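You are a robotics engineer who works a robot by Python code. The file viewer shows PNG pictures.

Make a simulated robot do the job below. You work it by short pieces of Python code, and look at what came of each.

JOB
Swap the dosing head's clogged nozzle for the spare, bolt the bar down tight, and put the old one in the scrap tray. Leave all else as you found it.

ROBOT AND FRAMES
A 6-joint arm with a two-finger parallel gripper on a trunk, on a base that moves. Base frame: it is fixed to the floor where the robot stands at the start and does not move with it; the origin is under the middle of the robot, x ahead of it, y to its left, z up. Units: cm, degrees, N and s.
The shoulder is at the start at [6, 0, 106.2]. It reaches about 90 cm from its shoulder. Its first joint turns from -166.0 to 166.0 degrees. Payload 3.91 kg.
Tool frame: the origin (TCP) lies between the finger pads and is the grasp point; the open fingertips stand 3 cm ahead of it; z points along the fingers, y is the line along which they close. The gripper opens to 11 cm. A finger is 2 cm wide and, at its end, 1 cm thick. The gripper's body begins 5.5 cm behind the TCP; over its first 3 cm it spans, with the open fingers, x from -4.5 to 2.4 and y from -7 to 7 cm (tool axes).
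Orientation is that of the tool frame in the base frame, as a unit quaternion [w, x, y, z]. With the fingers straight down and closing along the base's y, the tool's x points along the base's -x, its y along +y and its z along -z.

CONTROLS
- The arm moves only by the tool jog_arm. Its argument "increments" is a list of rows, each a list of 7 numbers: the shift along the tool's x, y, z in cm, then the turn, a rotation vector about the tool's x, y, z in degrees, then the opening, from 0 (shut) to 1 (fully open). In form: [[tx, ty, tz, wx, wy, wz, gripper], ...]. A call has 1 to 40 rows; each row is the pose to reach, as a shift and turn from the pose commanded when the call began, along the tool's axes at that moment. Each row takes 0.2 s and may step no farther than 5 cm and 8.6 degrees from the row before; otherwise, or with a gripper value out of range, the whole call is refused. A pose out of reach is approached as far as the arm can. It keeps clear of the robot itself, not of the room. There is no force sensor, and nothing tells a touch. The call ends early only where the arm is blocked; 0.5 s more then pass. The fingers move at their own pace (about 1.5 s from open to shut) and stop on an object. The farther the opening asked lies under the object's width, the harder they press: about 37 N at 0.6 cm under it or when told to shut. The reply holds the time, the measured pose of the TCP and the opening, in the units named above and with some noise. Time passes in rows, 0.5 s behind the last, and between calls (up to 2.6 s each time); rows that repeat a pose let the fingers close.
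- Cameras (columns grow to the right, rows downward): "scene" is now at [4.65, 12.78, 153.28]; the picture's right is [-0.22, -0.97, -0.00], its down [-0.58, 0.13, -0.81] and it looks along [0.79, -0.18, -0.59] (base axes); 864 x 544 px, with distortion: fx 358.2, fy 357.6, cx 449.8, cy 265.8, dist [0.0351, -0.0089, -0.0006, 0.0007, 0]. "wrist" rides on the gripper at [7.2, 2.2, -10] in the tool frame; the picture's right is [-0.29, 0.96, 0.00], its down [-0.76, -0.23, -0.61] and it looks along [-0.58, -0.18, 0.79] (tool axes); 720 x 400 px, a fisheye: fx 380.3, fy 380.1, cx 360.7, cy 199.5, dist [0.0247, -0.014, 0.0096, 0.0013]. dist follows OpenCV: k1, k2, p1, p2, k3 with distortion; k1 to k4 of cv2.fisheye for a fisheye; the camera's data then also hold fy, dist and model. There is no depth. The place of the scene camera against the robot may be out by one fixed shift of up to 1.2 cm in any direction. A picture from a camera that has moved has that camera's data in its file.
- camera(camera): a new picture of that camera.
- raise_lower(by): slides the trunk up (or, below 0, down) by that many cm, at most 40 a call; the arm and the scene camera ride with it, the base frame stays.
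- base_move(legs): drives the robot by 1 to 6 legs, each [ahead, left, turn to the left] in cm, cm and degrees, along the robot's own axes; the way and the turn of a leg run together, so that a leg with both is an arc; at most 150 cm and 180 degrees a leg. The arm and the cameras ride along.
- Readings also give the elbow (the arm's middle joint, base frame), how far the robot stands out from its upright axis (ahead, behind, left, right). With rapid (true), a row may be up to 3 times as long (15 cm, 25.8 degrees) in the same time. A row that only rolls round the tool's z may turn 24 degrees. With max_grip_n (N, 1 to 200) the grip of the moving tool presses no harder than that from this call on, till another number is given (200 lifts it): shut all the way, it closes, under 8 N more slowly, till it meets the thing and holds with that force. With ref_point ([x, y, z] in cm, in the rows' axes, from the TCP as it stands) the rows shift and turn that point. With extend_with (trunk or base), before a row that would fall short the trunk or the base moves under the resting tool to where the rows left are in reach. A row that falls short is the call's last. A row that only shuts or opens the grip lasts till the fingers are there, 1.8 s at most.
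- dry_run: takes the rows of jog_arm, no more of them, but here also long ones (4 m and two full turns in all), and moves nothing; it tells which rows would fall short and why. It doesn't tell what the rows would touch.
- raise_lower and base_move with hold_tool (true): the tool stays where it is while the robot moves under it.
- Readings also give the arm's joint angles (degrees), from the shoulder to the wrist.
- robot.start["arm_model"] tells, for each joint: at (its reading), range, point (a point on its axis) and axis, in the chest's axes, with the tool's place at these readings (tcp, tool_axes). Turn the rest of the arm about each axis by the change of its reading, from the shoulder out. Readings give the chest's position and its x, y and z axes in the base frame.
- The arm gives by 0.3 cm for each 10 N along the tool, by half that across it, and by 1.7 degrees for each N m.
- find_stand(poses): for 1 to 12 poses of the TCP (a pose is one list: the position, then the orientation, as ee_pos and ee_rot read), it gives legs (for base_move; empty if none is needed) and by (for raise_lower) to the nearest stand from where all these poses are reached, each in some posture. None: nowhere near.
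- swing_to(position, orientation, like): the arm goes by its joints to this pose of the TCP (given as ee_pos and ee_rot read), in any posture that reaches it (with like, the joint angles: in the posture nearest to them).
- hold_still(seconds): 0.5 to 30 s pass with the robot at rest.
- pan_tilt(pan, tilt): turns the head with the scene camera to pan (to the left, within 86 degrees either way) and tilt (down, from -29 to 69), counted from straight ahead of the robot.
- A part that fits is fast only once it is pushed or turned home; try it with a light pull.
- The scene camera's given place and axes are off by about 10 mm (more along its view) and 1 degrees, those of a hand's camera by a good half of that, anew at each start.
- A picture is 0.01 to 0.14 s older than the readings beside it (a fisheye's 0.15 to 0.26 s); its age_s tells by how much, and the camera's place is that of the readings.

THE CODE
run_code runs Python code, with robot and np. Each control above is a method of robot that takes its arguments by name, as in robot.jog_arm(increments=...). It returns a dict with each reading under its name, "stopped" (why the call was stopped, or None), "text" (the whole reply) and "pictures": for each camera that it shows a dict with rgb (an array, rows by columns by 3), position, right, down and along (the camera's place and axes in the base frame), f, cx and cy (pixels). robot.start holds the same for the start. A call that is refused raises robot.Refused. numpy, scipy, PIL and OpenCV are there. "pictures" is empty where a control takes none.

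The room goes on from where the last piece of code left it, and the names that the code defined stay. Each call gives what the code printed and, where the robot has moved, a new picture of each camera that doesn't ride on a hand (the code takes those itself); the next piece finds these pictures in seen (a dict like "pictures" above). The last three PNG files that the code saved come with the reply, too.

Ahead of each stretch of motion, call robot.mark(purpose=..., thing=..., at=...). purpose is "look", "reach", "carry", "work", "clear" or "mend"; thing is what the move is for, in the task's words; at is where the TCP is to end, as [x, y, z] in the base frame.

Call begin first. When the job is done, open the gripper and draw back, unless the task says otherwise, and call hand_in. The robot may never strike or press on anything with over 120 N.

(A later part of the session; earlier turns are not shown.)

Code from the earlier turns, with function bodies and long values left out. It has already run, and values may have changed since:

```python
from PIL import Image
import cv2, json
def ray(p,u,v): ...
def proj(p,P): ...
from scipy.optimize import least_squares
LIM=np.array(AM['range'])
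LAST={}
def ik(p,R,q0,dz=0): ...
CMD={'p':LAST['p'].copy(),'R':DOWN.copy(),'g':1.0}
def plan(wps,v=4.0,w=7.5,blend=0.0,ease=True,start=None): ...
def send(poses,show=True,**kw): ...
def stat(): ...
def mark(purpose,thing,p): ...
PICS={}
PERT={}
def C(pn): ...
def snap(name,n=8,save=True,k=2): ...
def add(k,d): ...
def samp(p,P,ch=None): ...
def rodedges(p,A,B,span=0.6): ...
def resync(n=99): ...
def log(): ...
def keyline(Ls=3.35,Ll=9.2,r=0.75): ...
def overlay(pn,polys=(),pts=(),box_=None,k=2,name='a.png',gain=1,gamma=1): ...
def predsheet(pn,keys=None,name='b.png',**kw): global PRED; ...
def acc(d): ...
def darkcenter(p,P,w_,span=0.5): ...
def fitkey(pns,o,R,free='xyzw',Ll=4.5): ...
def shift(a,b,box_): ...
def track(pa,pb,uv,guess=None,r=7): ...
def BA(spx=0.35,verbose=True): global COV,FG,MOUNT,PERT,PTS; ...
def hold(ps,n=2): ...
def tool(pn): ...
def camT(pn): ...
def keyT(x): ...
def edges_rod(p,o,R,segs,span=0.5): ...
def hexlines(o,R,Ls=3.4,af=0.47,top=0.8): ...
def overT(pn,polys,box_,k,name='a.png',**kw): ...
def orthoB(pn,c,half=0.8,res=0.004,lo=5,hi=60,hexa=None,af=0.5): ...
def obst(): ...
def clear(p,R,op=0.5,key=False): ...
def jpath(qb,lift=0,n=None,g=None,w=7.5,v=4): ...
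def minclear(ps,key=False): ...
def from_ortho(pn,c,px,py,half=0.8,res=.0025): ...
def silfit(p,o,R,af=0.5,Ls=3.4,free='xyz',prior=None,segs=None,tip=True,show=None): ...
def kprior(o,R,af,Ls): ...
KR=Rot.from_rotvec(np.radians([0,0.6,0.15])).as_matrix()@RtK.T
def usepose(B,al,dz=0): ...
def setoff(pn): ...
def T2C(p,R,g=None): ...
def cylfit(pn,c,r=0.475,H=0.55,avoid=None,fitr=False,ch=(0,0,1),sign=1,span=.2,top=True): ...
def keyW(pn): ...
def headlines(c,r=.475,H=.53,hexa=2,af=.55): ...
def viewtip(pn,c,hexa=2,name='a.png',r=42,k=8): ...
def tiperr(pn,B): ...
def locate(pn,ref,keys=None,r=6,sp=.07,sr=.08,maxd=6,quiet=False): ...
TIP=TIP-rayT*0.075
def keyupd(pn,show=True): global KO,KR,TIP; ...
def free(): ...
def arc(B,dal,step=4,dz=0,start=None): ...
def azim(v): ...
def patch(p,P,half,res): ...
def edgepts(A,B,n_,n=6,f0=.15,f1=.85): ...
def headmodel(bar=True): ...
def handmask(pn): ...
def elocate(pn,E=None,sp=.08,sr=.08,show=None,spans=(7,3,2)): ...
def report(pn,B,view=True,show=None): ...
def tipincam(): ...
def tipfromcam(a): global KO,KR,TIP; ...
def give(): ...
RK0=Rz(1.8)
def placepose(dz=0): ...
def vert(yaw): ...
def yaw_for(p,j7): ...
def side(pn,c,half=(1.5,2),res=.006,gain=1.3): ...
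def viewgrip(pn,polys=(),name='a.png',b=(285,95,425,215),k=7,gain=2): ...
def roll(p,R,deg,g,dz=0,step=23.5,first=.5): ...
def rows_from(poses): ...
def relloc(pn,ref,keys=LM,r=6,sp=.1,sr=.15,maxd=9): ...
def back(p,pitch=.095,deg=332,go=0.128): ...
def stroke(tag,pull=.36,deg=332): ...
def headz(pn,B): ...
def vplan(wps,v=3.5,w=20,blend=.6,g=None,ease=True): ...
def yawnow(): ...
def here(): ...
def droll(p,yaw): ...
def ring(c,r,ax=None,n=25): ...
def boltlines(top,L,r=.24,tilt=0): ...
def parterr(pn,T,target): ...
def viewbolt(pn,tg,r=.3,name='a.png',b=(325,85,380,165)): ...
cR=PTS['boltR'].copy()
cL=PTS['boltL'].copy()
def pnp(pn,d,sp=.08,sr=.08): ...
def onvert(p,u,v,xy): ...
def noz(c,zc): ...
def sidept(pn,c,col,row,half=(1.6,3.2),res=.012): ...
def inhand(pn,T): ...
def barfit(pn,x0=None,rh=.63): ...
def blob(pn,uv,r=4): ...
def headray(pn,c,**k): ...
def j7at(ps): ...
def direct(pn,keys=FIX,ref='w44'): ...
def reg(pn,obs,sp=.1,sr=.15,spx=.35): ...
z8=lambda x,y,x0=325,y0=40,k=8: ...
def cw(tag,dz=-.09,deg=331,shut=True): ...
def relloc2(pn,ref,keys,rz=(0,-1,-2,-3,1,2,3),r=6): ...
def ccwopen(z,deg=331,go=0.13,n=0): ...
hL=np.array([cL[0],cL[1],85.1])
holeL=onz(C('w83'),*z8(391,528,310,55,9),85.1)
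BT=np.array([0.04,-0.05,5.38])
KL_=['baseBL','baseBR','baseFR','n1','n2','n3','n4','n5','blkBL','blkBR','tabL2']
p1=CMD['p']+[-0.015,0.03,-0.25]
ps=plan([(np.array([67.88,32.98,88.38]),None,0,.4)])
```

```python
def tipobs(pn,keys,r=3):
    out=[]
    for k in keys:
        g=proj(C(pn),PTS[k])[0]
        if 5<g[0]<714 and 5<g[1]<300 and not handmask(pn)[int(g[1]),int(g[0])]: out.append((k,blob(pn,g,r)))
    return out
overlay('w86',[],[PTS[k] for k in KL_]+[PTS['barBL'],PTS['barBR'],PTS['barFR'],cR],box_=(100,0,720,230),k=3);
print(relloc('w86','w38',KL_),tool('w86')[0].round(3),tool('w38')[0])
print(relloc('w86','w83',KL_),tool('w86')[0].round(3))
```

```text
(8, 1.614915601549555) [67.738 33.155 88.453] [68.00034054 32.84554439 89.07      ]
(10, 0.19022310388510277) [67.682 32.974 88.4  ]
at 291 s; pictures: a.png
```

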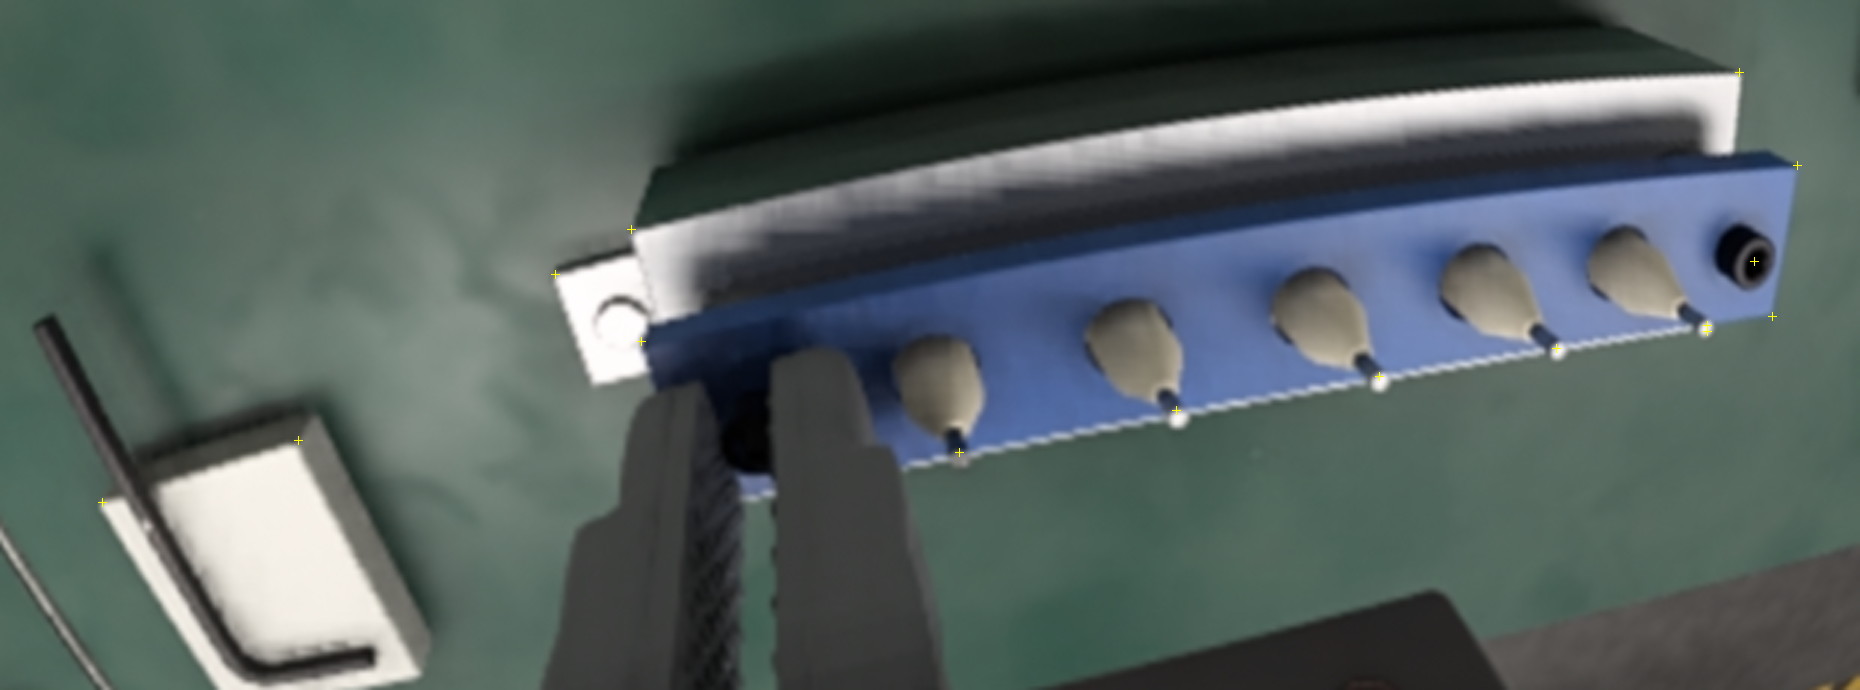

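```python
z3=lambda x,y:z8(x,y,100,0,3)
reg('w86',[('n1',z3(960,460)),('n2',z3(1178,419)),('n3',z3(1379,382)),('n4',z3(1557,351)),('n5',z3(1705,328)),('baseBL',z3(633,231)),('baseBR',z3(1739,73)),('blkBL',z3(102,504)),('blkBR',z3(298,443)),('tabL2',z3(556,275))])
parterr('w86',BT,hL)
for pn in ('w74','w86','w83','w71'):
    im=PICS[pn]['rgb'].astype(float)[...,2];s=im[152:163,349:354].mean(1);m=(s[0]+s[-1])/2;i=np.argmax(s>m);print(pn,'head edge row',152+i-1+(m-s[i-1])/(s[i]-s[i-1]))
```

```text
w86 pert [ 0.023  0.057  0.08  -0.027 -0.119 -0.071] res [[0.5, -0.2], [0.0, -0.5], [0.2, -0.0], [-0.5, 0.6], [0.0, 0.5], [-0.5, 0.7], [0.1, -0.2], [0.1, 0.2], [0.1, -0.5], [-0.5, -0.1]] tcp [67.855 33.014 88.43 ]
w86 tip-target [-0.012  0.111 -2.05 ] true-cmd [-0.025  0.034  0.05 ]
w74 head edge row 157.98563218390805
w86 head edge row 157.72972972972974
w83 head edge row 157.8434065934066
w71 head edge row 158.65625
at 291 s; pictures: none, as the robot has not moved
```

```python
mark('work','bolt',(cL[0],cL[1],88.3))
p=CMD['p'].copy();R=CMD['R']
ps=roll(p,R,-331,0,dz=-.08);ps=[(q+[0,0,-.13*min(1,(i+1)/3)],r,g) for i,(q,r,g) in enumerate(ps)]
send(ps)
ccwopen(88.38,n=2);snap('w87',save=False);stat()
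def regL(pn,ref='w86'):
    r=relloc(pn,ref,KL_);print(r,tool(pn)[0].round(3));return headz(pn,np.array([cL[0],cL[1],85.85]))
zz=regL('w87')
overlay('w87',[ring(np.array([cL[0],cL[1],zz]),.475)],box_=(320,95,390,170),k=11,gain=1.5,gamma=.6);
```

```text
t 294.5 p [67.9  33.   88.44] dp [0.02 0.02 0.27] dR [-0.08  0.11 -0.29] grip 0.88 q [-20.3  51.8   0.   94.7   0.2  33.4 165.7]
t 298.6 p [67.94 32.97 88.44] dp [ 0.06 -0.01  0.06] dR [-0.37  0.35  0.04] grip 1.45 q [ -20.4   51.8    0.    94.7   -0.1   33.6 -165.5]
(10, 0.06347629384917752) [67.886 32.923 88.351]
w87 cyl [67.871 33.05  85.85 ] r 0.475 n 35 rms 0.033
head top z 85.95 side [0.01 0.06]
at 299 s; pictures: scene, a.png
```

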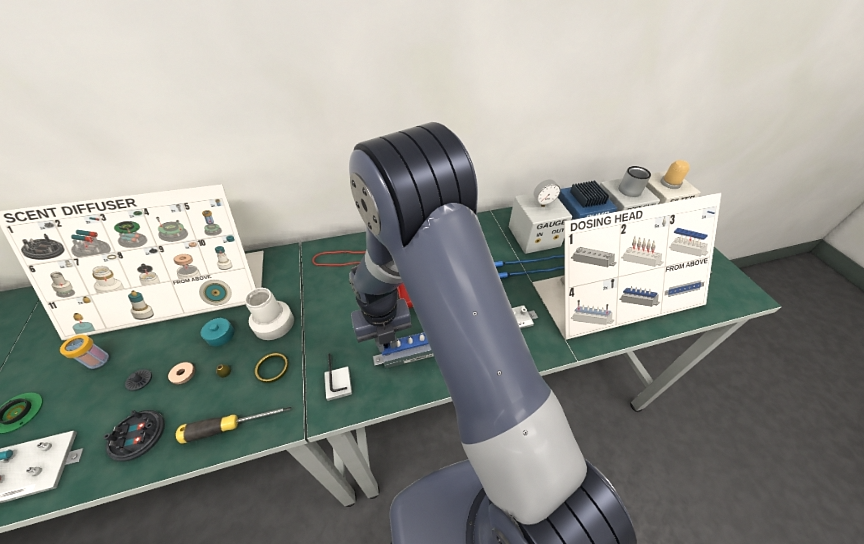

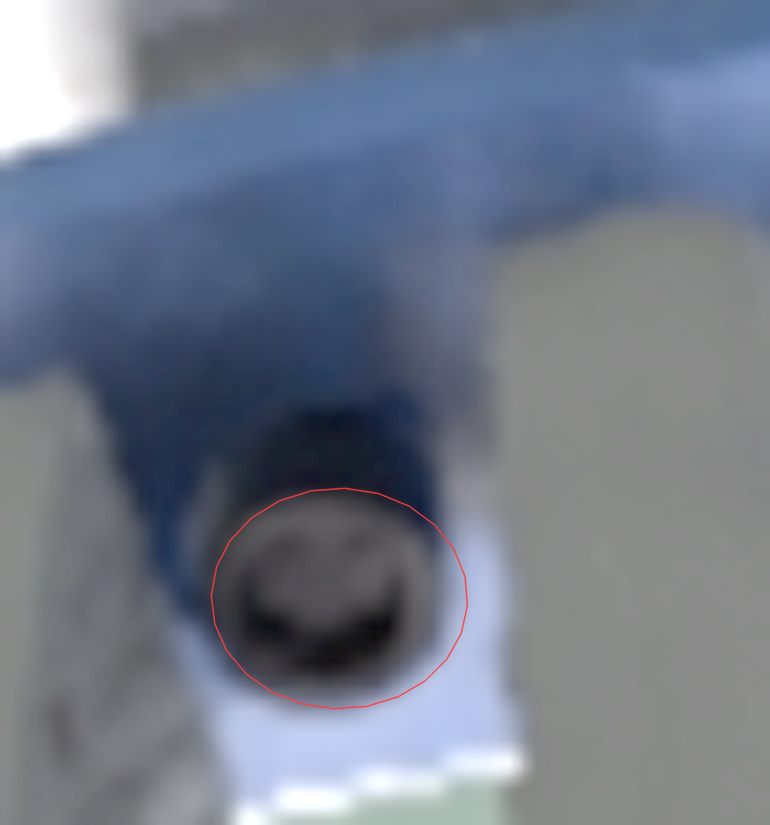

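```python
cw('L2',dz=-.17);ccwopen(88.36)
cw('L3',dz=-.13);ccwopen(88.34,n=2);snap('w88',save=False);stat()
zz=regL('w88','w87')
Image.fromarray(np.hstack([overlay(pn,[ring(np.array([cL[0],cL[1],z]),.475)],box_=(320,95,390,170),k=9,gain=1.5,gamma=.6,name=None) for pn,z in(('w88',zz),('w87',85.95))])).save('a.png')
```

```text
L2 t 302.7 grip 0.87 cmd z 88.21 meas-cmd [0.07 0.   0.04] roll give 0.05 j7 165.4
L3 t 310.8 grip 0.86 cmd z 88.23 meas-cmd [-0.03  0.01  0.01] roll give 0.05 j7 165.8
t 314.7 p [67.88 33.02 88.33] dp [ 0.    0.04 -0.01] dR [-0.11  0.1   0.15] grip 1.44 q [ -20.4   51.7    0.    94.8   -0.1   33.2 -165.5]
(10, 0.060805551651810674) [67.917 33.004 88.329]
w88 cyl [67.967 33.023 85.85 ] r 0.475 n 35 rms 0.02
head top z 85.77 side [0.01 0.05]
at 315 s; pictures: scene, a.png
```

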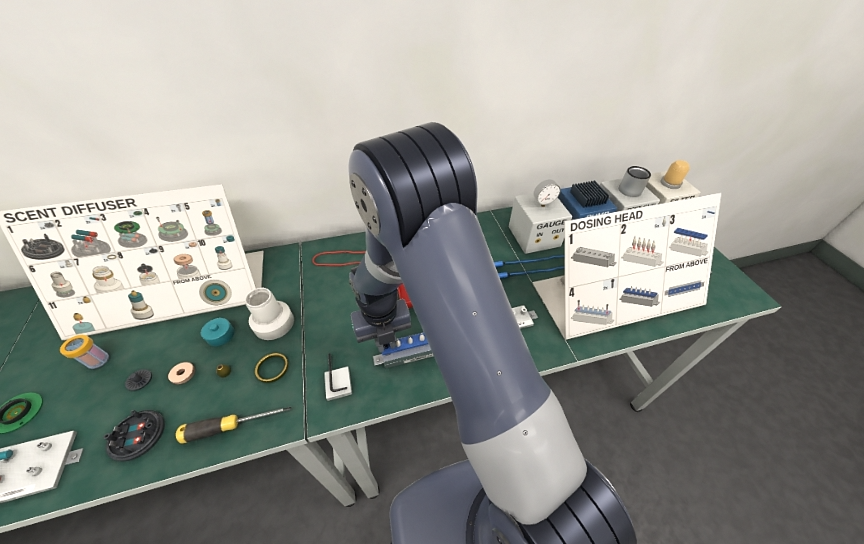

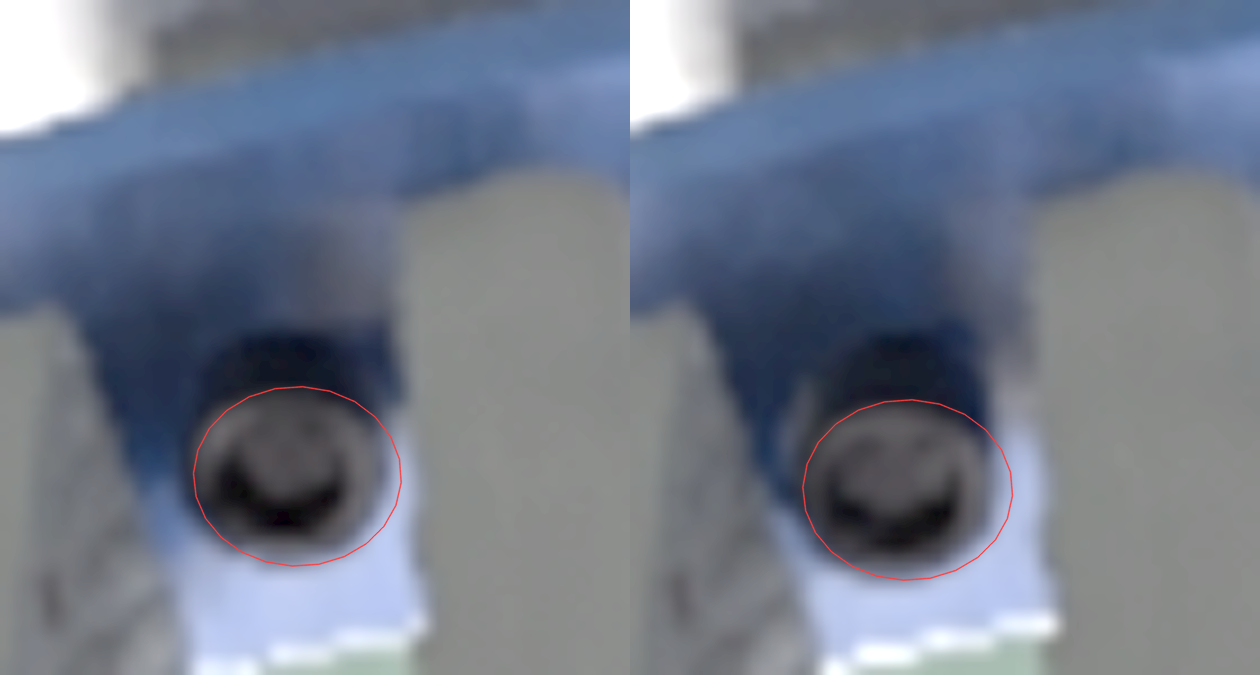

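```python
cw('L4',dz=-.11);ccwopen(88.30,n=2);snap('w89',save=False)
zz=regL('w89','w88')
Image.fromarray(np.hstack([orthoB(pn,np.array([cL[0]+.01,cL[1]+.05,z]),half=.7,res=.003,lo=0,hi=60) for pn,z in(('w87',85.95),('w88',85.77),('w89',zz))])).save('b.png')
p=CMD['p'].copy();R=CMD['R']
send(hold([(p,R,0.0)]+roll(p,R,-331,0,dz=-.07),2));snap('w90',save=False)
print(relloc('w90','w34',KL_,sr=.5),tool('w90')[0].round(3),tool('w34')[0].round(3))
headz('w90',cL.copy());headz('w34',cL.copy())
ims=[overlay(pn,[ring(cL,.475)],box_=(320,95,390,170),k=9,gain=2.5,gamma=.6,name=None) for pn in('w90','w34')]
Image.fromarray(np.hstack(ims)).save('a.png')
```

```text
L4 t 318.8 grip 0.83 cmd z 88.23 meas-cmd [0.03 0.02 0.02] roll give -0.18 j7 165.4
(10, 0.058208162597907176) [67.859 32.988 88.232]
w89 cyl [68.019 33.012 85.85 ] r 0.462 n 36 rms 0.017
head top z 85.68 side [0.01 0.06]
t 327.3 p [67.85 32.99 88.28] dp [-0.03  0.01  0.05] dR [-0.32  0.21 -0.18] grip 0.83 q [-20.4  52.    0.   94.5   0.1  33.6 165.7]
(6, 0.03226432797709222) [67.845 32.975 88.162] [67.772 32.914 88.207]
w90 cyl [67.882 32.965 85.625] r 0.475 n 16 rms 0.03
head top z 85.68 side [ 0. -0.]
w34 cyl [67.87  32.976 85.625] r 0.474 n 25 rms 0.039
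head top z 85.7 side [-0.    0.01]
at 327 s; pictures: scene, b.png, a.png
```

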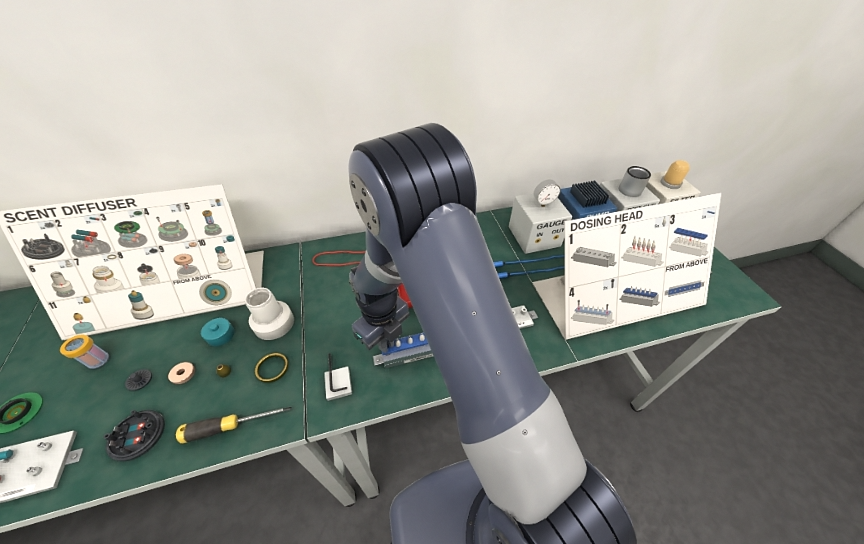

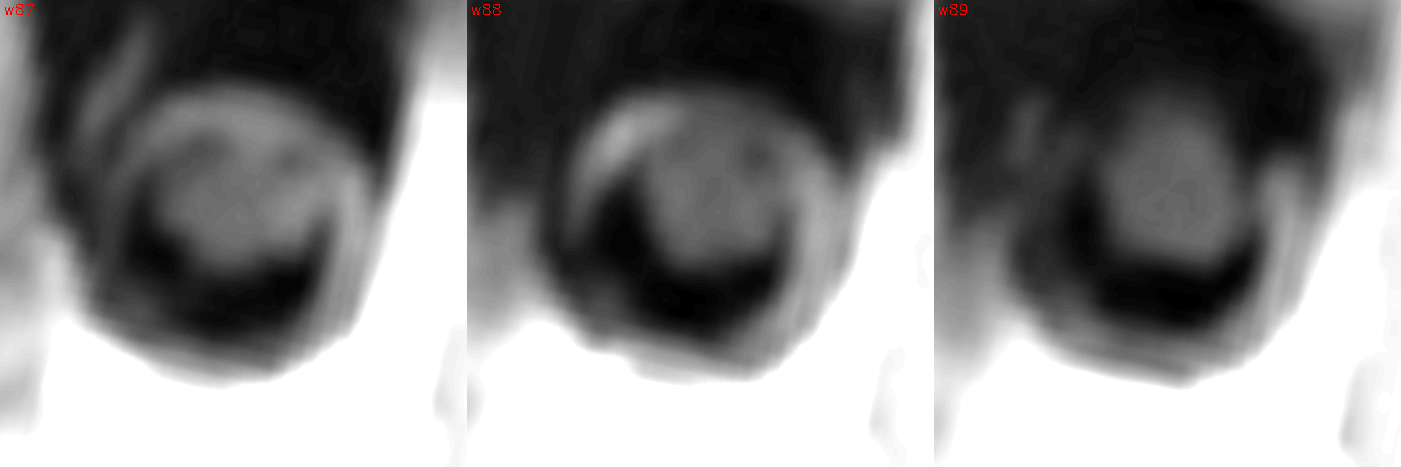

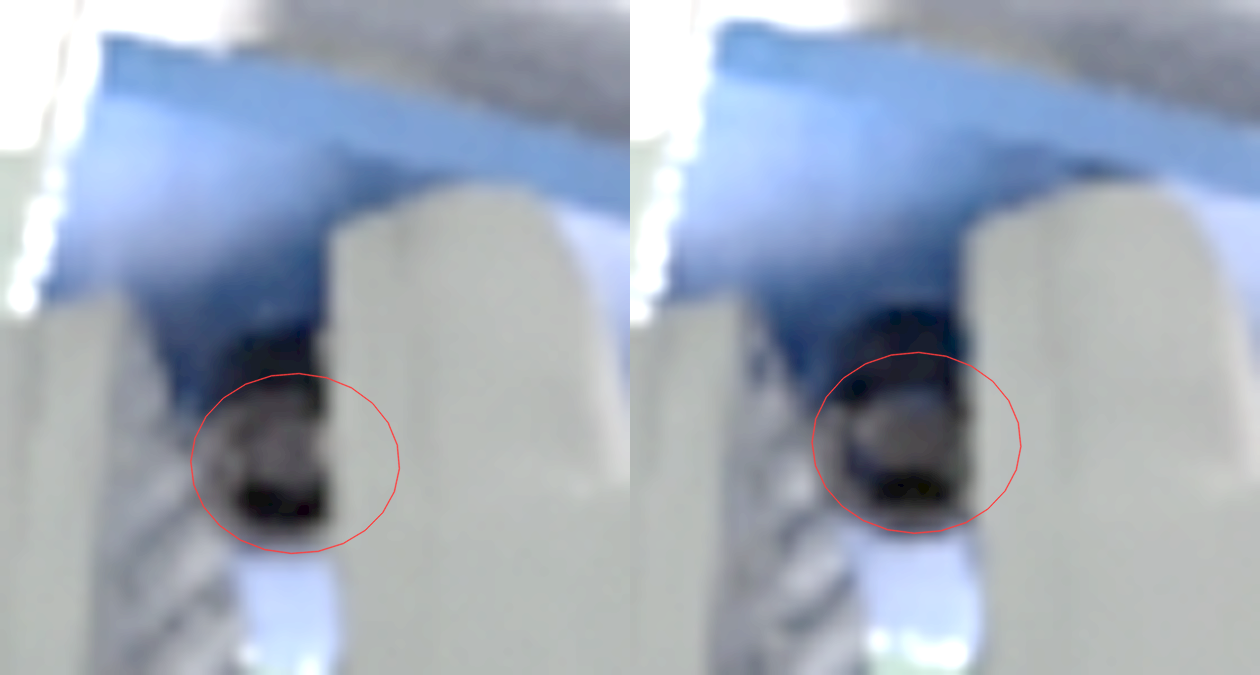

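```python
mark('clear','bolt',(cL[0],cL[1],91.3))
p=CMD['p'].copy();R=CMD['R']
ps=[(p,R,0.13)]+plan([(np.r_[p[:2],90.3],None,0.15,1.2)],start=(p,R,0.13))
send(hold(ps,2));snap('w91')
print(relloc('w91','w33',KL_,sr=.5),tool('w91')[0].round(3));headz('w91',cL.copy());headz('w33',cL.copy())
ims=[overlay(pn,box_=(315,70,395,150),k=9,gain=1.5,gamma=.6,name=None) for pn in('w91','w33')]
Image.fromarray(np.hstack(ims)).save('a.png')
Image.fromarray(np.hstack([orthoB(pn,cL,half=.7,res=.003,lo=0,hi=50) for pn in('w91','w33')])).save('b.png')
```

```text
t 329.4 p [68.03 33.   90.21] dp [ 0.15  0.02 -0.09] dR [ 0.09  0.27 -0.07] grip 1.61 q [-20.2  49.1   0.   94.9   0.7  36.  164.9]
(7, 0.06606071862817586) [67.934 32.986 90.215]
w91 cyl [67.907 32.984 85.625] r 0.473 n 38 rms 0.016
head top z 85.63 side [-0.    0.01]
w33 cyl [67.923 32.976 85.625] r 0.473 n 38 rms 0.015
head top z 85.61 side [ 0. -0.]
at 329 s; pictures: scene, w91.png, a.png, b.png
```

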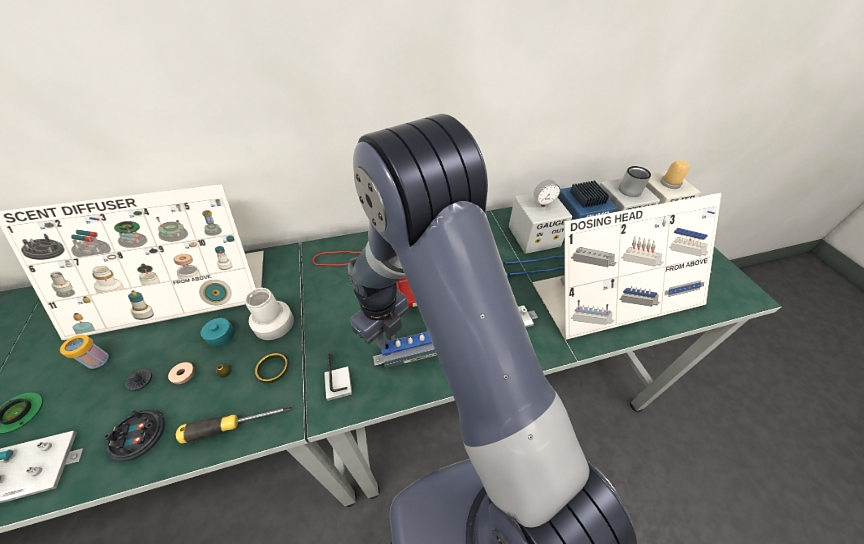

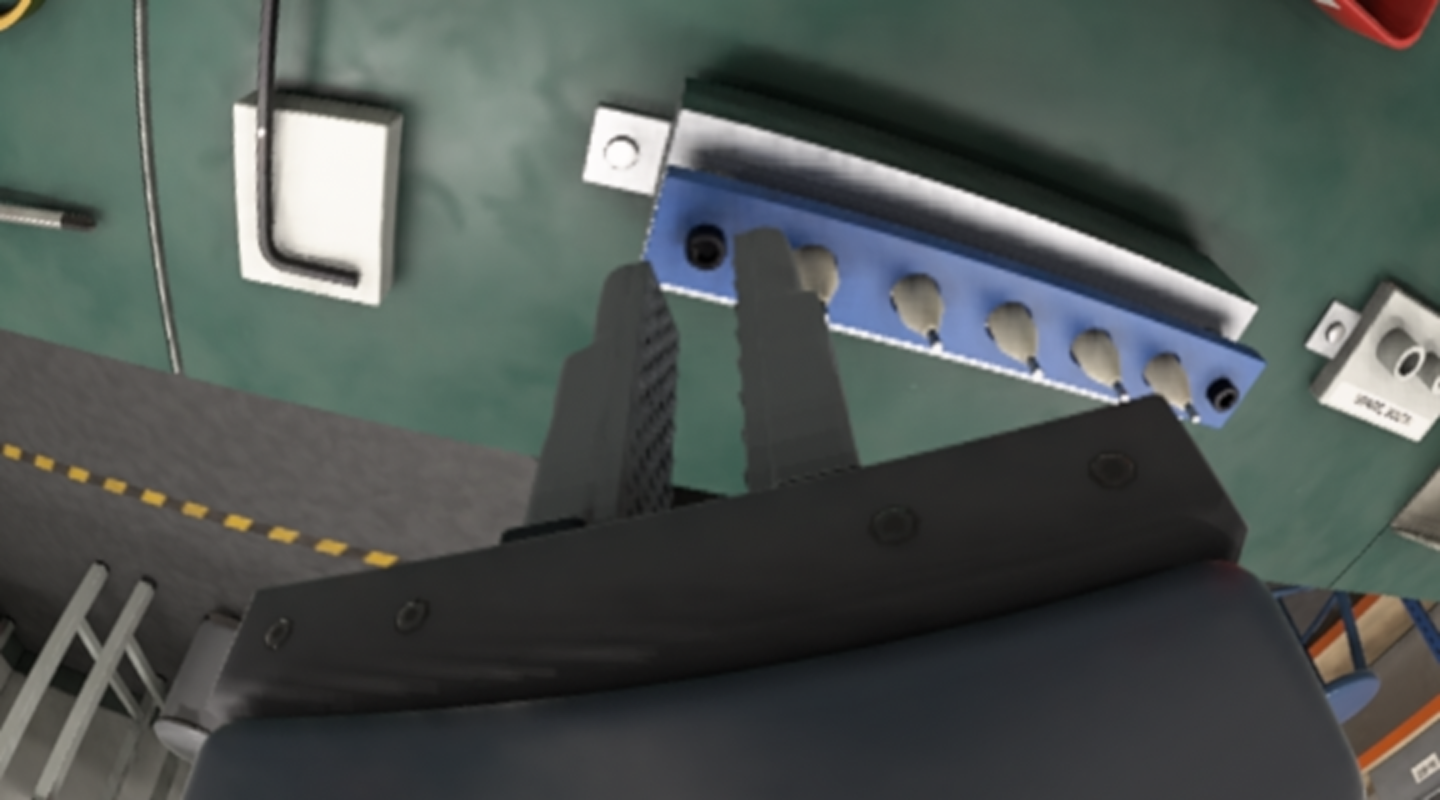

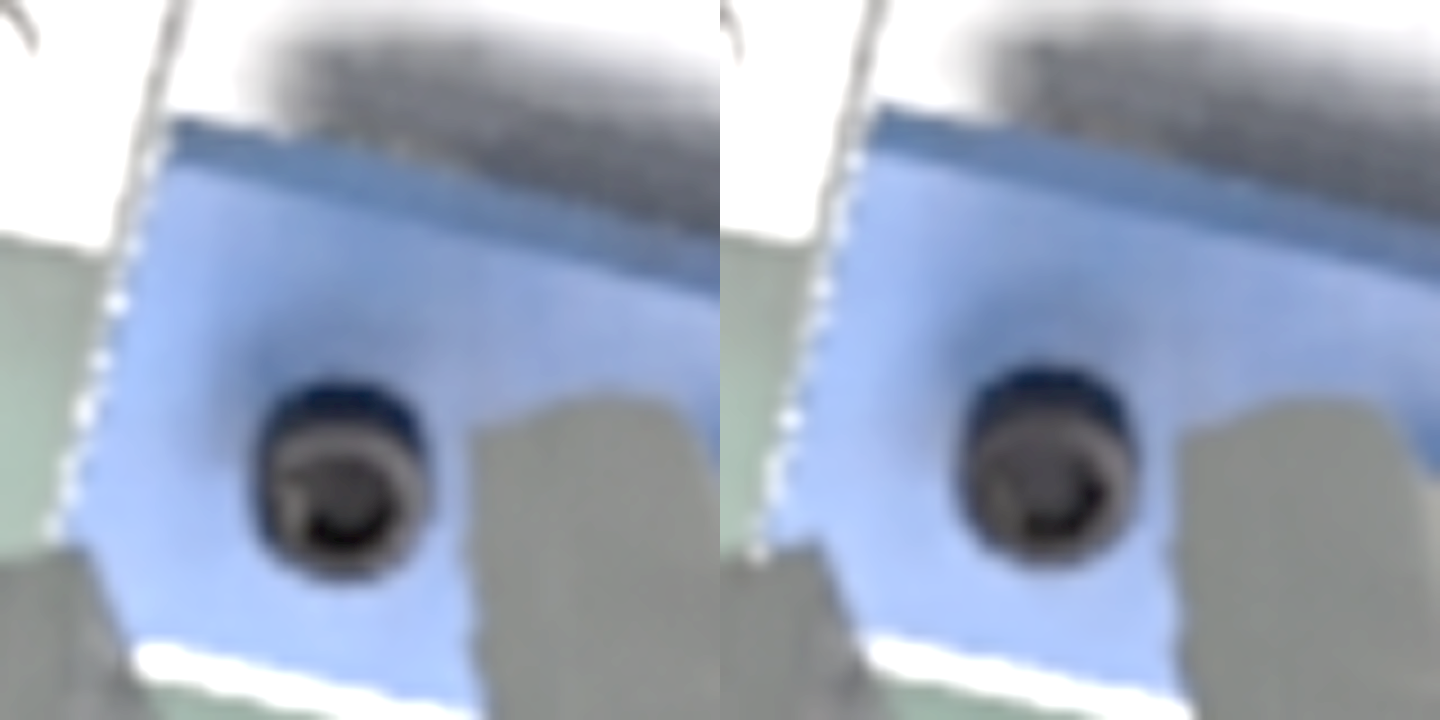

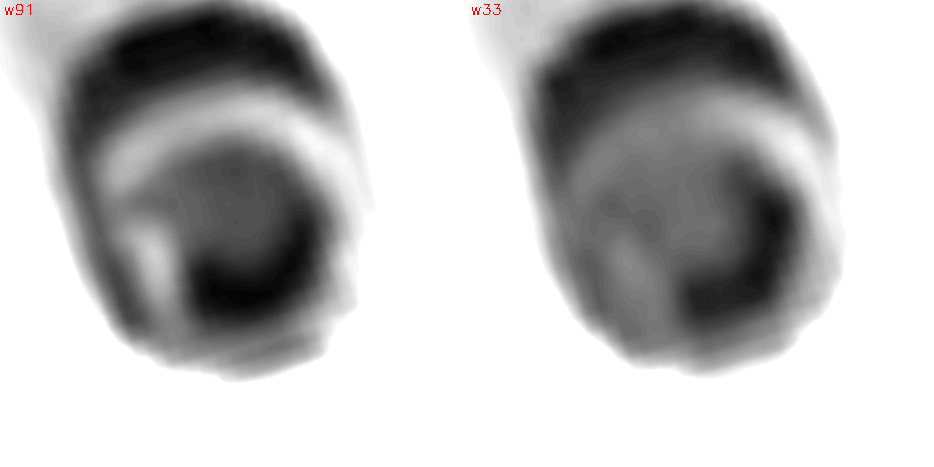

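```python
for pn in ['w5','w6','w7','w7b']+['w%d'%i for i in range(8,34)]:
    tp,tR=tool(pn);p=PICS[pn];print(pn,tp.round(2),'cmd',p['cp'].round(2),'alpha',round(azim((tR@KR)[:,0]),1),'tip',(tp+tR@TIP).round(2),pn in PERT,[k for k in p.keys()] if pn=='w5' else '')
sm=lambda a:cv2.resize(PICS[a]['rgb'].astype(np.uint8),(480,267))
def lab(a):
    im=sm(a).copy();cv2.putText(im,a,(4,20),0,.7,(255,255,0),2);return im
Image.fromarray(np.vstack([np.hstack([lab(a) for a in r]) for r in(('w5','w6','w7'),('w8','w9','w10'),('w11','w12','w20'),('w24','w28','w30'),('w31','w32','w33'))])).save('a.png')
```

```text
w5 [67.58 33.3  93.58] cmd [67.5 33.5 93.5] alpha 21.9 tip [62.39 28.24 93.75] True ['position', 'right', 'down', 'along', 'f', 'cx', 'cy', 'fy', 'dist', 'model', 'age_s', 'rgb', 'tp', 'tR', 'cp', 'cR', 'q', 'grip', 'gpos', 'gR']
w6 [66.02 44.28 89.12] cmd [66.  44.5 89. ] alpha 12.2 tip [60.57 39.51 88.78] True 
w7 [66.21 48.43 85.65] cmd [66.25 48.36 85.7 ] alpha 1.3 tip [60.62 44.11 84.04] True 
w7b [66.22 48.43 85.69] cmd [66.25 48.36 85.7 ] alpha 1.3 tip [60.63 44.09 84.1 ] True 
w8 [67.35 47.48 83.46] cmd [67.54 47.26 83.33] alpha 1.0 tip [61.74 43.18 81.88] True 
w9 [67.68 47.04 83.31] cmd [67.7  47.02 83.21] alpha 1.1 tip [62.07 42.72 81.77] True 
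w10 [67.75 46.9  90.65] cmd [67.7  47.02 90.71] alpha 0.9 tip [62.12 42.6  89.13] False 
w11 [62.73 34.62 92.18] cmd [62.68 34.7  92.22] alpha 183.2 tip [68.49 33.22 88.02] True 
w12 [62.3  34.57 90.29] cmd [62.27 34.59 90.33] alpha 183.2 tip [68.07 33.2  86.13] True 
w13 [62.29 34.53 89.82] cmd [62.22 34.52 89.72] alpha 183.1 tip [68.09 33.15 85.71] True 
w14 [62.09 34.49 89.99] cmd [62.09 34.46 90.02] alpha 183.2 tip [67.87 33.11 85.84] True 
w15 [62.22 34.53 89.76] cmd [62.18 34.45 89.64] alpha 183.1 tip [68.04 33.12 85.68] True 
w16 [62.22 34.45 89.74] cmd [62.08 34.43 89.62] alpha 183.2 tip [68.04 33.07 85.64] True 
w17 [62.13 34.39 89.81] cmd [62.14 34.41 89.94] alpha 183.0 tip [67.9  32.99 85.66] True 
w18 [62.1  34.44 89.64] cmd [62.15 34.43 89.59] alpha 182.8 tip [67.9  33.01 85.53] True 
w19 [62.03 33.82 89.48] cmd [62.03 33.82 89.59] alpha 188.8 tip [67.91 33.   85.32] True 
w20 [61.94 33.01 89.46] cmd [61.97 33.   89.53] alpha 196.6 tip [67.89 33.   85.32] True 
w21 [62.13 31.74 89.46] cmd [62.09 31.78 89.53] alpha 208.6 tip [67.92 33.   85.28] True 
w22 [62.82 29.77 89.44] cmd [62.85 29.88 89.53] alpha 229.2 tip [67.85 32.97 85.33] False 
w23 [62.81 29.79 92.37] cmd [62.85 29.88 92.43] alpha 229.1 tip [67.82 32.99 88.23] False 
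w24 [64.45 12.28 91.61] cmd [64.42 12.42 91.49] alpha 243.2 tip [68.52 16.61 87.45] True 
w25 [64.6 12.3 90. ] cmd [64.7  12.23 89.89] alpha 246.4 tip [68.44 16.84 85.87] True 
w26 [64.66 11.95 89.8 ] cmd [64.72 12.05 89.79] alpha 246.4 tip [68.5  16.51 85.69] True 
w27 [64.59 12.14 89.58] cmd [64.69 12.14 89.46] alpha 246.5 tip [68.43 16.71 85.46] True 
w28 [65.45 11.57 89.53] cmd [65.44 11.59 89.36] alpha 255.4 tip [68.56 16.69 85.45] False 
w29 [65.99 11.35 89.52] cmd [65.99 11.29 89.39] alpha 261.6 tip [68.51 16.76 85.42] False 
w30 [68.41 10.49 91.86] cmd [68.28 10.71 91.99] alpha 284.5 tip [68.63 16.44 87.73] False 
w31 [67.62 47.11 83.75] cmd [67.68 47.16 83.81] alpha 0.7 tip [62.01 42.82 82.1 ] True 
w32 [66.38 47.9  85.64] cmd [66.46 48.   85.74] alpha 0.6 tip [60.76 43.64 83.97] False 
w33 [67.92 32.93 90.28] cmd [67.87 32.97 90.3 ] alpha 213.7 tip [71.92 38.96 90.51] True
at 329 s; pictures: a.png
```

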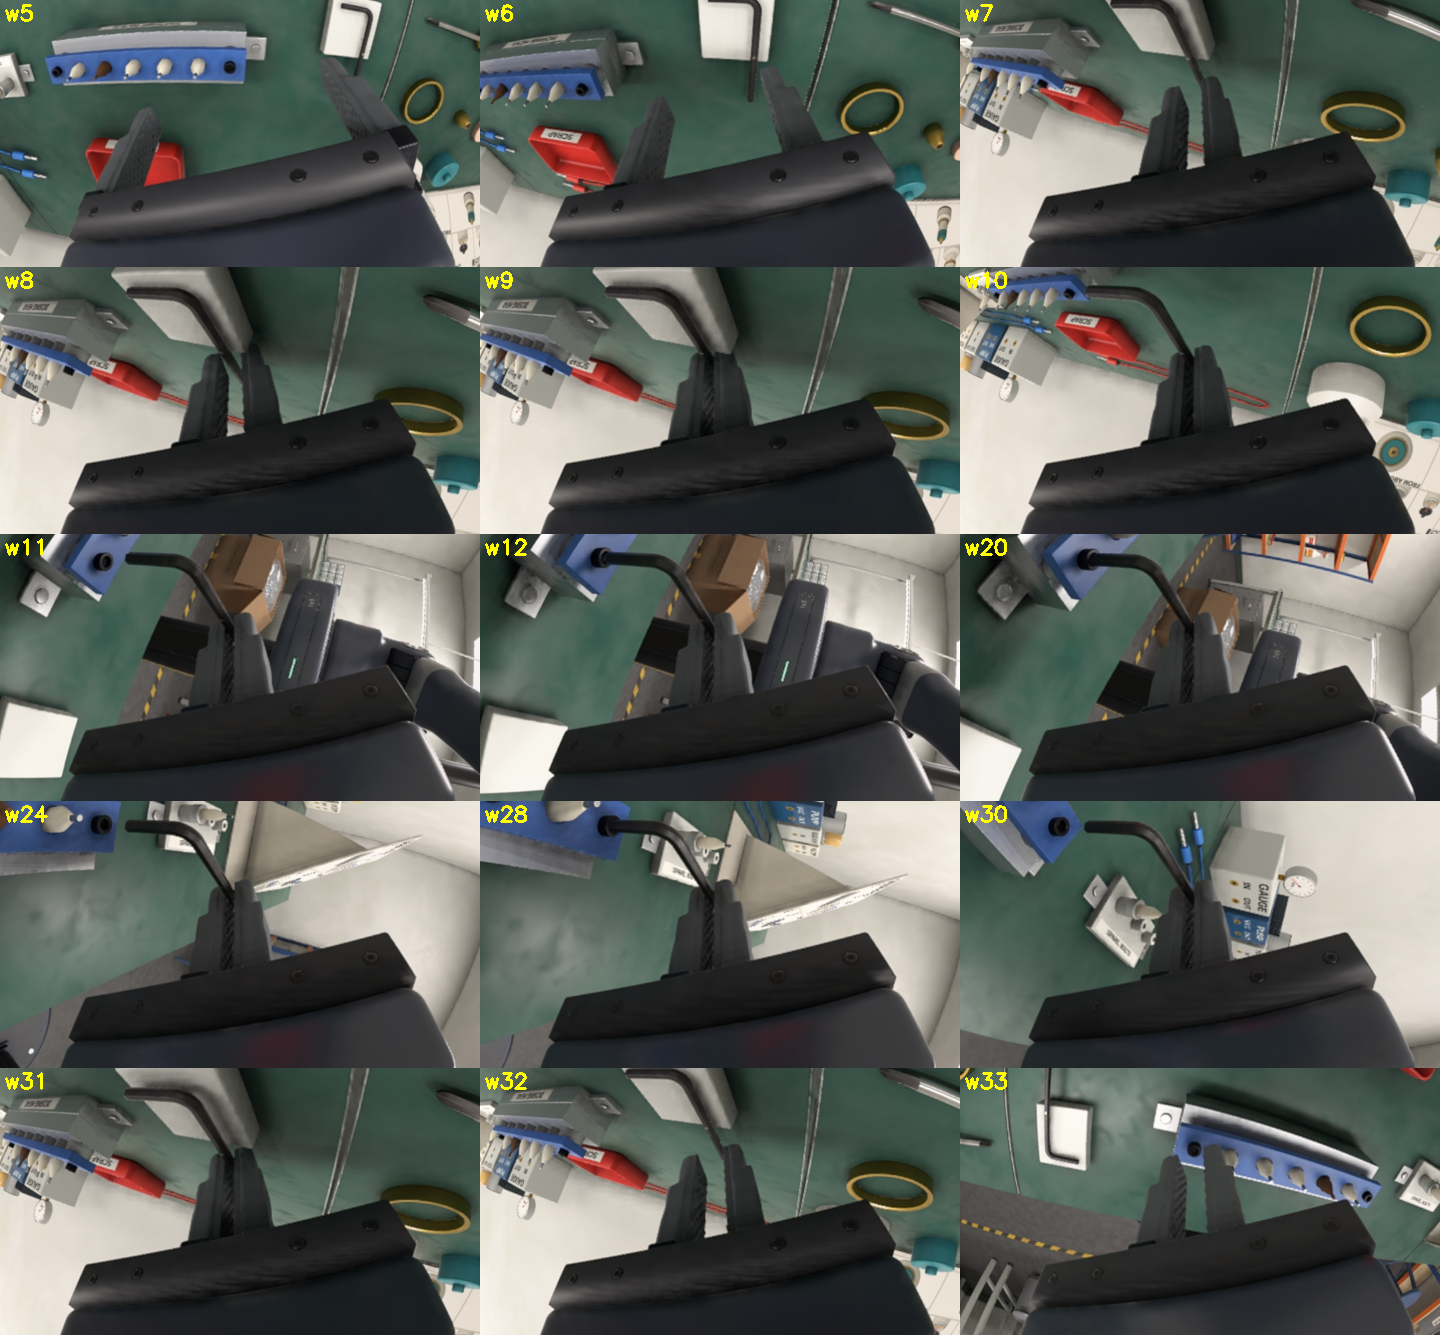

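```python
print(LIM, LAST.keys())
for nm,B,seed,a0 in(('L',cL,[-35,72,0,62,-19,108,-122],183),('R',cR,[-21,61,0,113,-92,65,-114],243)):
    res={}
    for sg in(1,-1):
        q=np.array(seed,float)
        for al in np.arange(a0,a0+sg*121,sg*10):
            p,R=usepose(B,al,-.3);q,e=ik(p,R,q);res[al]=(q.round(0),round(e,2),min(((v[1],k,v[0]) for k,v in clear(p,R,.5).items())))
    for al in sorted(res): print(nm,al,*res[al])
segs=[('l',1.5),('l',3),('l',4.2),('l',6.5),('l',8),('s',1.5),('s',2.6)]
o,R=fitkey({'w86':segs,'w83':segs,'w91':[s for s in segs if s[1]<6]},np.array([62.0,45.9,81.63]),RK0.copy(),free='xyw');print(o,azim(R[:,0]))
```

```text
[[-164.  164.]
 [ -84.  118.]
 [   0.    0.]
 [   2.  152.]
 [-164.  164.]
 [-115.  115.]
 [-172.  172.]] dict_keys(['stopped', 'text', 'clock', 'ee_pos', 'ee_rot', 'grip_width', 'joint angles', 'elbow', 'trunk travel left (down, up)', 'robot x, y, heading', 'stands out', 'chest position', 'chest axes', 'head pan, tilt', 'pictures', 'p', 'R', 'q', 'cp', 'cR', "joints allow a turn about the tool's z of", 'stopped in row 6'])
L 63 [ -3.  74.   0.  69.  58.  83. -74.] 0.0 (3.1, 'cam', 'noz')
L 73 [ -5.  76.   0.  64.  52.  89. -74.] 0.0 (3.1, 'cam', 'noz')
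L 83 [ -7.  78.   0.  59.  46.  95. -75.] 0.0 (3.6, 'cam', 'noz')
L 93 [-10.  79.   0.  54.  41. 100. -77.] 0.0 (4.3, 'fing', 'bar')
L 103 [-13.  81.   0.  51.  35. 105. -80.] 0.0 (4.4, 'fing', 'bar')
L 113 [-16.  82.   0.  48.  29. 110. -84.] 0.0 (4.6, 'fing', 'bar')
L 123 [-18.  82.   0.  47.  23. 113. -89.] 0.0 (4.5, 'fing', 'bar')
L 133 [-21.  82.   0.  46.  16. 115. -94.] 0.0 (4.3, 'fing', 'bar')
L 143 [ -24.   82.    0.   47.    9.  116. -101.] 0.0 (4.1, 'fing', 'bar')
L 153 [ -27.   81.    0.   49.    2.  115. -107.] 0.0 (4.1, 'fing', 'bar')
L 163 [ -30.   80.    0.   53.   -5.  113. -113.] 0.0 (4.1, 'fing', 'bar')
L 173 [ -32.   78.    0.   57.  -12.  109. -118.] 0.0 (4.1, 'fing', 'bar')
L 183 [ -35.   76.    0.   62.  -19.  105. -122.] 0.0 (4.2, 'fing', 'bar')
L 193 [ -37.   75.    0.   67.  -25.  100. -125.] 0.0 (4.3, 'fing', 'bar')
L 203 [ -40.   73.    0.   72.  -32.   95. -128.] 0.0 (4.5, 'fing', 'bar')
L 213 [ -41.   71.    0.   78.  -39.   89. -129.] 0.0 (4.5, 'fing', 'bar')
L 223 [ -43.   69.    0.   84.  -46.   83. -129.] 0.0 (3.8, 'fing', 'bar')
L 233 [ -44.   67.    0.   90.  -55.   77. -128.] 0.0 (3.2, 'fing', 'bar')
L 243 [ -44.   66.    0.   96.  -64.   72. -126.] 0.0 (2.4, 'fing', 'bar')
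L 253 [ -44.   65.    0.  102.  -75.   68. -122.] 0.0 (1.8, 'fing', 'noz')
L 263 [ -43.   65.    0.  107.  -88.   65. -117.] 0.0 (1.2, 'fing', 'noz')
L 273 [ -40.   65.    0.  112. -103.   65. -112.] 0.0 (0.5, 'fing', 'noz')
L 283 [ -37.   65.    0.  115. -119.   66. -108.] 0.0 (0.4, 'fing', 'noz')
L 293 [ -32.   66.    0.  118. -135.   68. -105.] 0.0 (0.1, 'fing', 'noz')
L 303 [ -25.   66.    0.  120. -151.   71. -105.] 0.0 (0.7, 'fing', 'noz')
R 123 [  -3.   79.    0.   54.    8.  112. -103.] 0.0 (0.7, 'fing', 'noz')
R 133 [  -5.   79.    0.   56.    1.  111. -108.] 0.0 (0.9, 'fing', 'noz')
R 143 [  -8.   77.    0.   59.   -6.  109. -113.] 0.0 (1.2, 'fing', 'noz')
R 153 [ -11.   76.    0.   63.  -13.  105. -118.] 0.0 (0.7, 'body', 'noz')
R 163 [ -14.   74.    0.   68.  -20.  101. -122.] 0.0 (0.4, 'body', 'noz')
R 173 [ -16.   73.    0.   73.  -26.   96. -124.] 0.0 (0.2, 'body', 'noz')
R 183 [ -18.   71.    0.   78.  -33.   91. -126.] 0.0 (0.1, 'body', 'noz')
R 193 [ -20.   69.    0.   84.  -40.   86. -127.] 0.0 (0.3, 'back', 'noz')
R 203 [ -22.   68.    0.   90.  -48.   80. -127.] 0.0 (0.5, 'back', 'noz')
R 213 [ -23.   66.    0.   95.  -56.   75. -125.] 0.0 (1.6, 'back', 'bar')
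R 223 [ -23.   65.    0.  101.  -67.   70. -122.] 0.0 (3.0, 'back', 'bar')
R 233 [ -23.   65.    0.  106.  -78.   67. -118.] 0.0 (3.6, 'cam', 'noz')
R 243 [ -21.   65.    0.  111.  -92.   65. -113.] 0.0 (3.1, 'cam', 'noz')
R 253 [ -18.   65.    0.  116. -107.   66. -107.] 0.0 (3.1, 'cam', 'noz')
R 263 [ -14.   66.    0.  119. -123.   68. -104.] 0.0 (3.6, 'cam', 'noz')
R 273 [  -8.   67.    0.  122. -139.   72. -102.] 0.0 (4.3, 'fing', 'bar')
R 283 [  -1.   67.    0.  123. -155.   75. -104.] 0.0 (4.4, 'fing', 'bar')
R 293 [   6.   67.    0.  123. -171.   75. -107.] 0.0 (4.6, 'fing', 'bar')
R 303 [  13.   67.    0.  122. -187.   74. -109.] 0.0 (4.5, 'fing', 'bar')
R 313 [  19.   66.    0.  119. -203.   70. -110.] 0.0 (4.3, 'fing', 'bar')
R 323 [  23.   65.    0.  115. -217.   66. -109.] 0.0 (4.1, 'fing', 'bar')
R 333 [  25.   65.    0.  111. -232.   63. -105.] 0.0 (4.1, 'fing', 'bar')
R 343 [  27.   65.    0.  106. -246.   62.  -99.] 0.0 (4.1, 'fing', 'bar')
R 353 [  27.   66.    0.  101. -259.   62.  -93.] 0.0 (4.1, 'fing', 'bar')
R 363 [  27.   67.    0.   95. -270.   64.  -88.] 0.0 (4.2, 'fing', 'bar')
[('w86', 'l', 1.5, np.float64(0.028), np.float64(0.5)), ('w86', 'l', 3, np.float64(0.053), np.float64(0.5)), ('w86', 'l', 4.2, np.float64(0.037), np.float64(0.44)), ('w86', 'l', 6.5, np.float64(-0.01), np.float64(0.25)), ('w86', 'l', 8, np.float64(0.015), np.float64(0.28)), ('w86', 's', 1.5, np.float64(-0.007), np.float64(0.48)), ('w86', 's', 2.6, np.float64(-0.018), np.float64(0.48)), ('w83', 'l', 1.5, np.float64(0.05), np.float64(0.47)), ('w83', 'l', 3, np.float64(0.068), np.float64(0.5)), ('w83', 'l', 4.2, np.float64(0.008), np.float64(0.34)), ('w83', 'l', 6.5, np.float64(-0.022), np.float64(0.24)), ('w83', 'l', 8, np.float64(0.02), np.float64(0.23)), ('w83', 's', 1.5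, np.float64(0.077), np.float64(0.49)), ('w83', 's', 2.6, np.float64(0.042), np.float64(0.48)), ('w91', 'l', 1.5, np.float64(-0.085), np.float64(0.53)), ('w91', 'l', 3, np.float64(-0.03), np.float64(0.48)), ('w91', 'l', 4.2, np.float64(-0.108), np.float64(0.33)), ('w91', 's', 1.5, np.float64(-0.048), np.float64(0.61)), ('w91', 's', 2.6, np.float64(-0.045), np.float64(0.57))]
[62.0963923  46.04660364 81.63      ] 359.89706838094924
at 329 s; pictures: none, as the robot has not moved
```

```python
from scipy.ndimage import gaussian_filter
from scipy.optimize import minimize
def sockprep(pn,c,ss=4,half=15):
    p=C(pn);u0,v0=np.round(proj(p,c)[0]).astype(int)
    us=(np.arange((2*half+1)*ss)+.5)/ss-.5+u0-half;vs=(np.arange((2*half+1)*ss)+.5)/ss-.5+v0-half
    # rays from a coarse grid, fitted by a quadratic
    gu,gv=np.meshgrid(np.linspace(us[0],us[-1],5),np.linspace(vs[0],vs[-1],5));D=np.array([ray(p,a,b)[1] for a,b in zip(gu.ravel(),gv.ravel())])
    F=lambda u,v:np.stack([np.ones_like(u),u-u0,v-v0,(u-u0)**2,(u-u0)*(v-v0),(v-v0)**2],-1)
    co=np.linalg.lstsq(F(gu.ravel(),gv.ravel()),D,rcond=None)[0];U,V=np.meshgrid(us,vs);d=F(U,V)@co
    o=p['position'];t=(c[2]-o[2])/d[...,2];XY=o[:2]+d[...,:2]*t[...,None];sl=d[...,:2]/-d[...,2:]
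    im=np.pad(p['rgb'].astype(float),((half,half),(half,half),(0,0)),mode='edge')[v0:v0+2*half+1,u0:u0+2*half+1]
    return dict(XY=XY,sl=sl,im=im[...,:2].mean(2),ss=ss,n=2*half+1)
def sockres(S,cxy,th,af=.53,dep=.33,sig=.85,mask=None,ret=False):
    XY=S['XY']-cxy;a=np.radians(th+30+60*np.arange(6));N=np.stack([np.cos(a),np.sin(a)],1)
    dist=af/2-XY@N.T;px=np.linalg.norm(S['XY'][1,1]-S['XY'][0,0])*.7;sm=lambda x:np.clip(x/px+.5,0,1)
    inside=sm(dist.min(-1));rate=S['sl']@N.T;tz=np.where(rate>1e-6,np.maximum(dist,0)/np.maximum(rate,1e-6),9);k=tz.argmin(-1)
    fl=sm((dist-np.maximum(rate,0)*dep).min(-1));r=np.linalg.norm(XY,axis=-1);top=sm(.475-r)-inside
    L=[top,top*XY[...,0]*2,top*XY[...,1]*2,inside*fl]+[inside*(1-fl)*(k==j) for j in range(6)]
    an=np.arctan2(XY[...,1],XY[...,0]);out=1-sm(.475-r);L+=[out]+[out*f(m*an) for m in(1,2) for f in(np.cos,np.sin)]+[top*f(2*an)*.5 for f in(np.cos,np.sin)]
    ss,n=S['ss'],S['n'];dn=lambda x:x.reshape(n,ss,n,ss).mean((1,3))
    A=np.stack([dn(gaussian_filter(l,sig*ss)) for l in L],-1)
    if mask is None: mask=dn(r)<.385
    Am=A[mask];co=np.linalg.solve(Am.T@Am+1e-3*np.eye(A.shape[-1]),Am.T@S['im'][mask]);res=Am@co-S['im'][mask]
    return (A@co,mask) if ret else res
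def sockfit(pn,c,af=.53,dep=.33,sig=.85,ths=np.arange(0,60,5),quiet=False):
    S=sockprep(pn,c);_,mask=sockres(S,c[:2],0,ret=True);out=[]
    for th in ths:
        o=least_squares(lambda x:np.r_[sockres(S,c[:2]+x,th,af,dep,sig,mask),x/.03],np.zeros(2),diff_step=None,x_scale=.01,max_nfev=8,jac=lambda x,th=th:np.stack([(np.r_[sockres(S,c[:2]+x+e,th,af,dep,sig,mask),(x+e)/.03]-np.r_[sockres(S,c[:2]+x-e,th,af,dep,sig,mask),(x-e)/.03])/.01 for e in np.eye(2)*.005],1))
        out.append((np.sqrt(2*o.cost/mask.sum()),th,o.x))
    e=np.array([o[0] for o in out]);i=e.argmin();a,b,c_=e[i-1]**2,e[i]**2,e[(i+1)%len(e)]**2;th=ths[i]+(ths[1]-ths[0])*.5*(a-c_)/(a-2*b+c_)
    if not quiet: print(pn,'corner at',round(th%60,1),'rms',e.round(2),'shift',out[i][2].round(3))
    return th%60,e[i],out[i][2]
import io,contextlib
def quiet(f,*a,**k):
    with contextlib.redirect_stdout(io.StringIO()): return f(*a,**k)
for pn,B in(('w11',cL),('w24',cR),('w33',cL),('w44',cR),('w30',cR),('w23',cL),('w80',cR),('w91',cL)):
    c=quiet(cylfit,pn,B.copy(),H=.55,span=.3);sockfit(pn,c)
```

```text
w11 corner at 57.1 rms [5.05 5.17 5.41 5.7  5.96 6.13 6.15 6.02 5.54 5.32 5.15 5.04] shift [ 0.015 -0.017]
w24 corner at 8.2 rms [2.53 2.28 2.24 2.46 2.81 3.16 3.42 3.56 3.46 3.4  3.19 2.89] shift [0.005 0.01 ]
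w33 corner at 50.9 rms [2.3  2.49 2.85 2.8  2.97 2.83 2.68 2.45 2.31 2.21 2.16 2.18] shift [-0.016 -0.003]
w44 corner at 39.1 rms [3.2  3.39 3.38 3.26 3.13 2.93 2.77 2.66 2.63 2.68 2.81 2.98] shift [-0.005 -0.021]
w30 corner at 33.9 rms [5.24 5.3  5.3  5.21 5.   4.78 4.61 4.57 4.68 4.85 5.02 5.13] shift [0.012 0.024]
w23 corner at 42.4 rms [5.55 5.66 5.72 5.75 5.73 5.36 5.34 5.28 5.22 5.22 5.29 5.42] shift [0.003 0.01 ]
w80 corner at 54.5 rms [2.78 2.9  3.01 3.15 3.22 3.21 3.09 2.93 2.82 2.7  2.71 2.56] shift [-0.003 -0.014]
w91 corner at 31.5 rms [4.64 4.08 3.99 4.07 2.83 2.69 2.4  2.48 2.81 3.22 3.77 4.25] shift [ 0.01  -0.027]
at 329 s; pictures: none, as the robot has not moved
```

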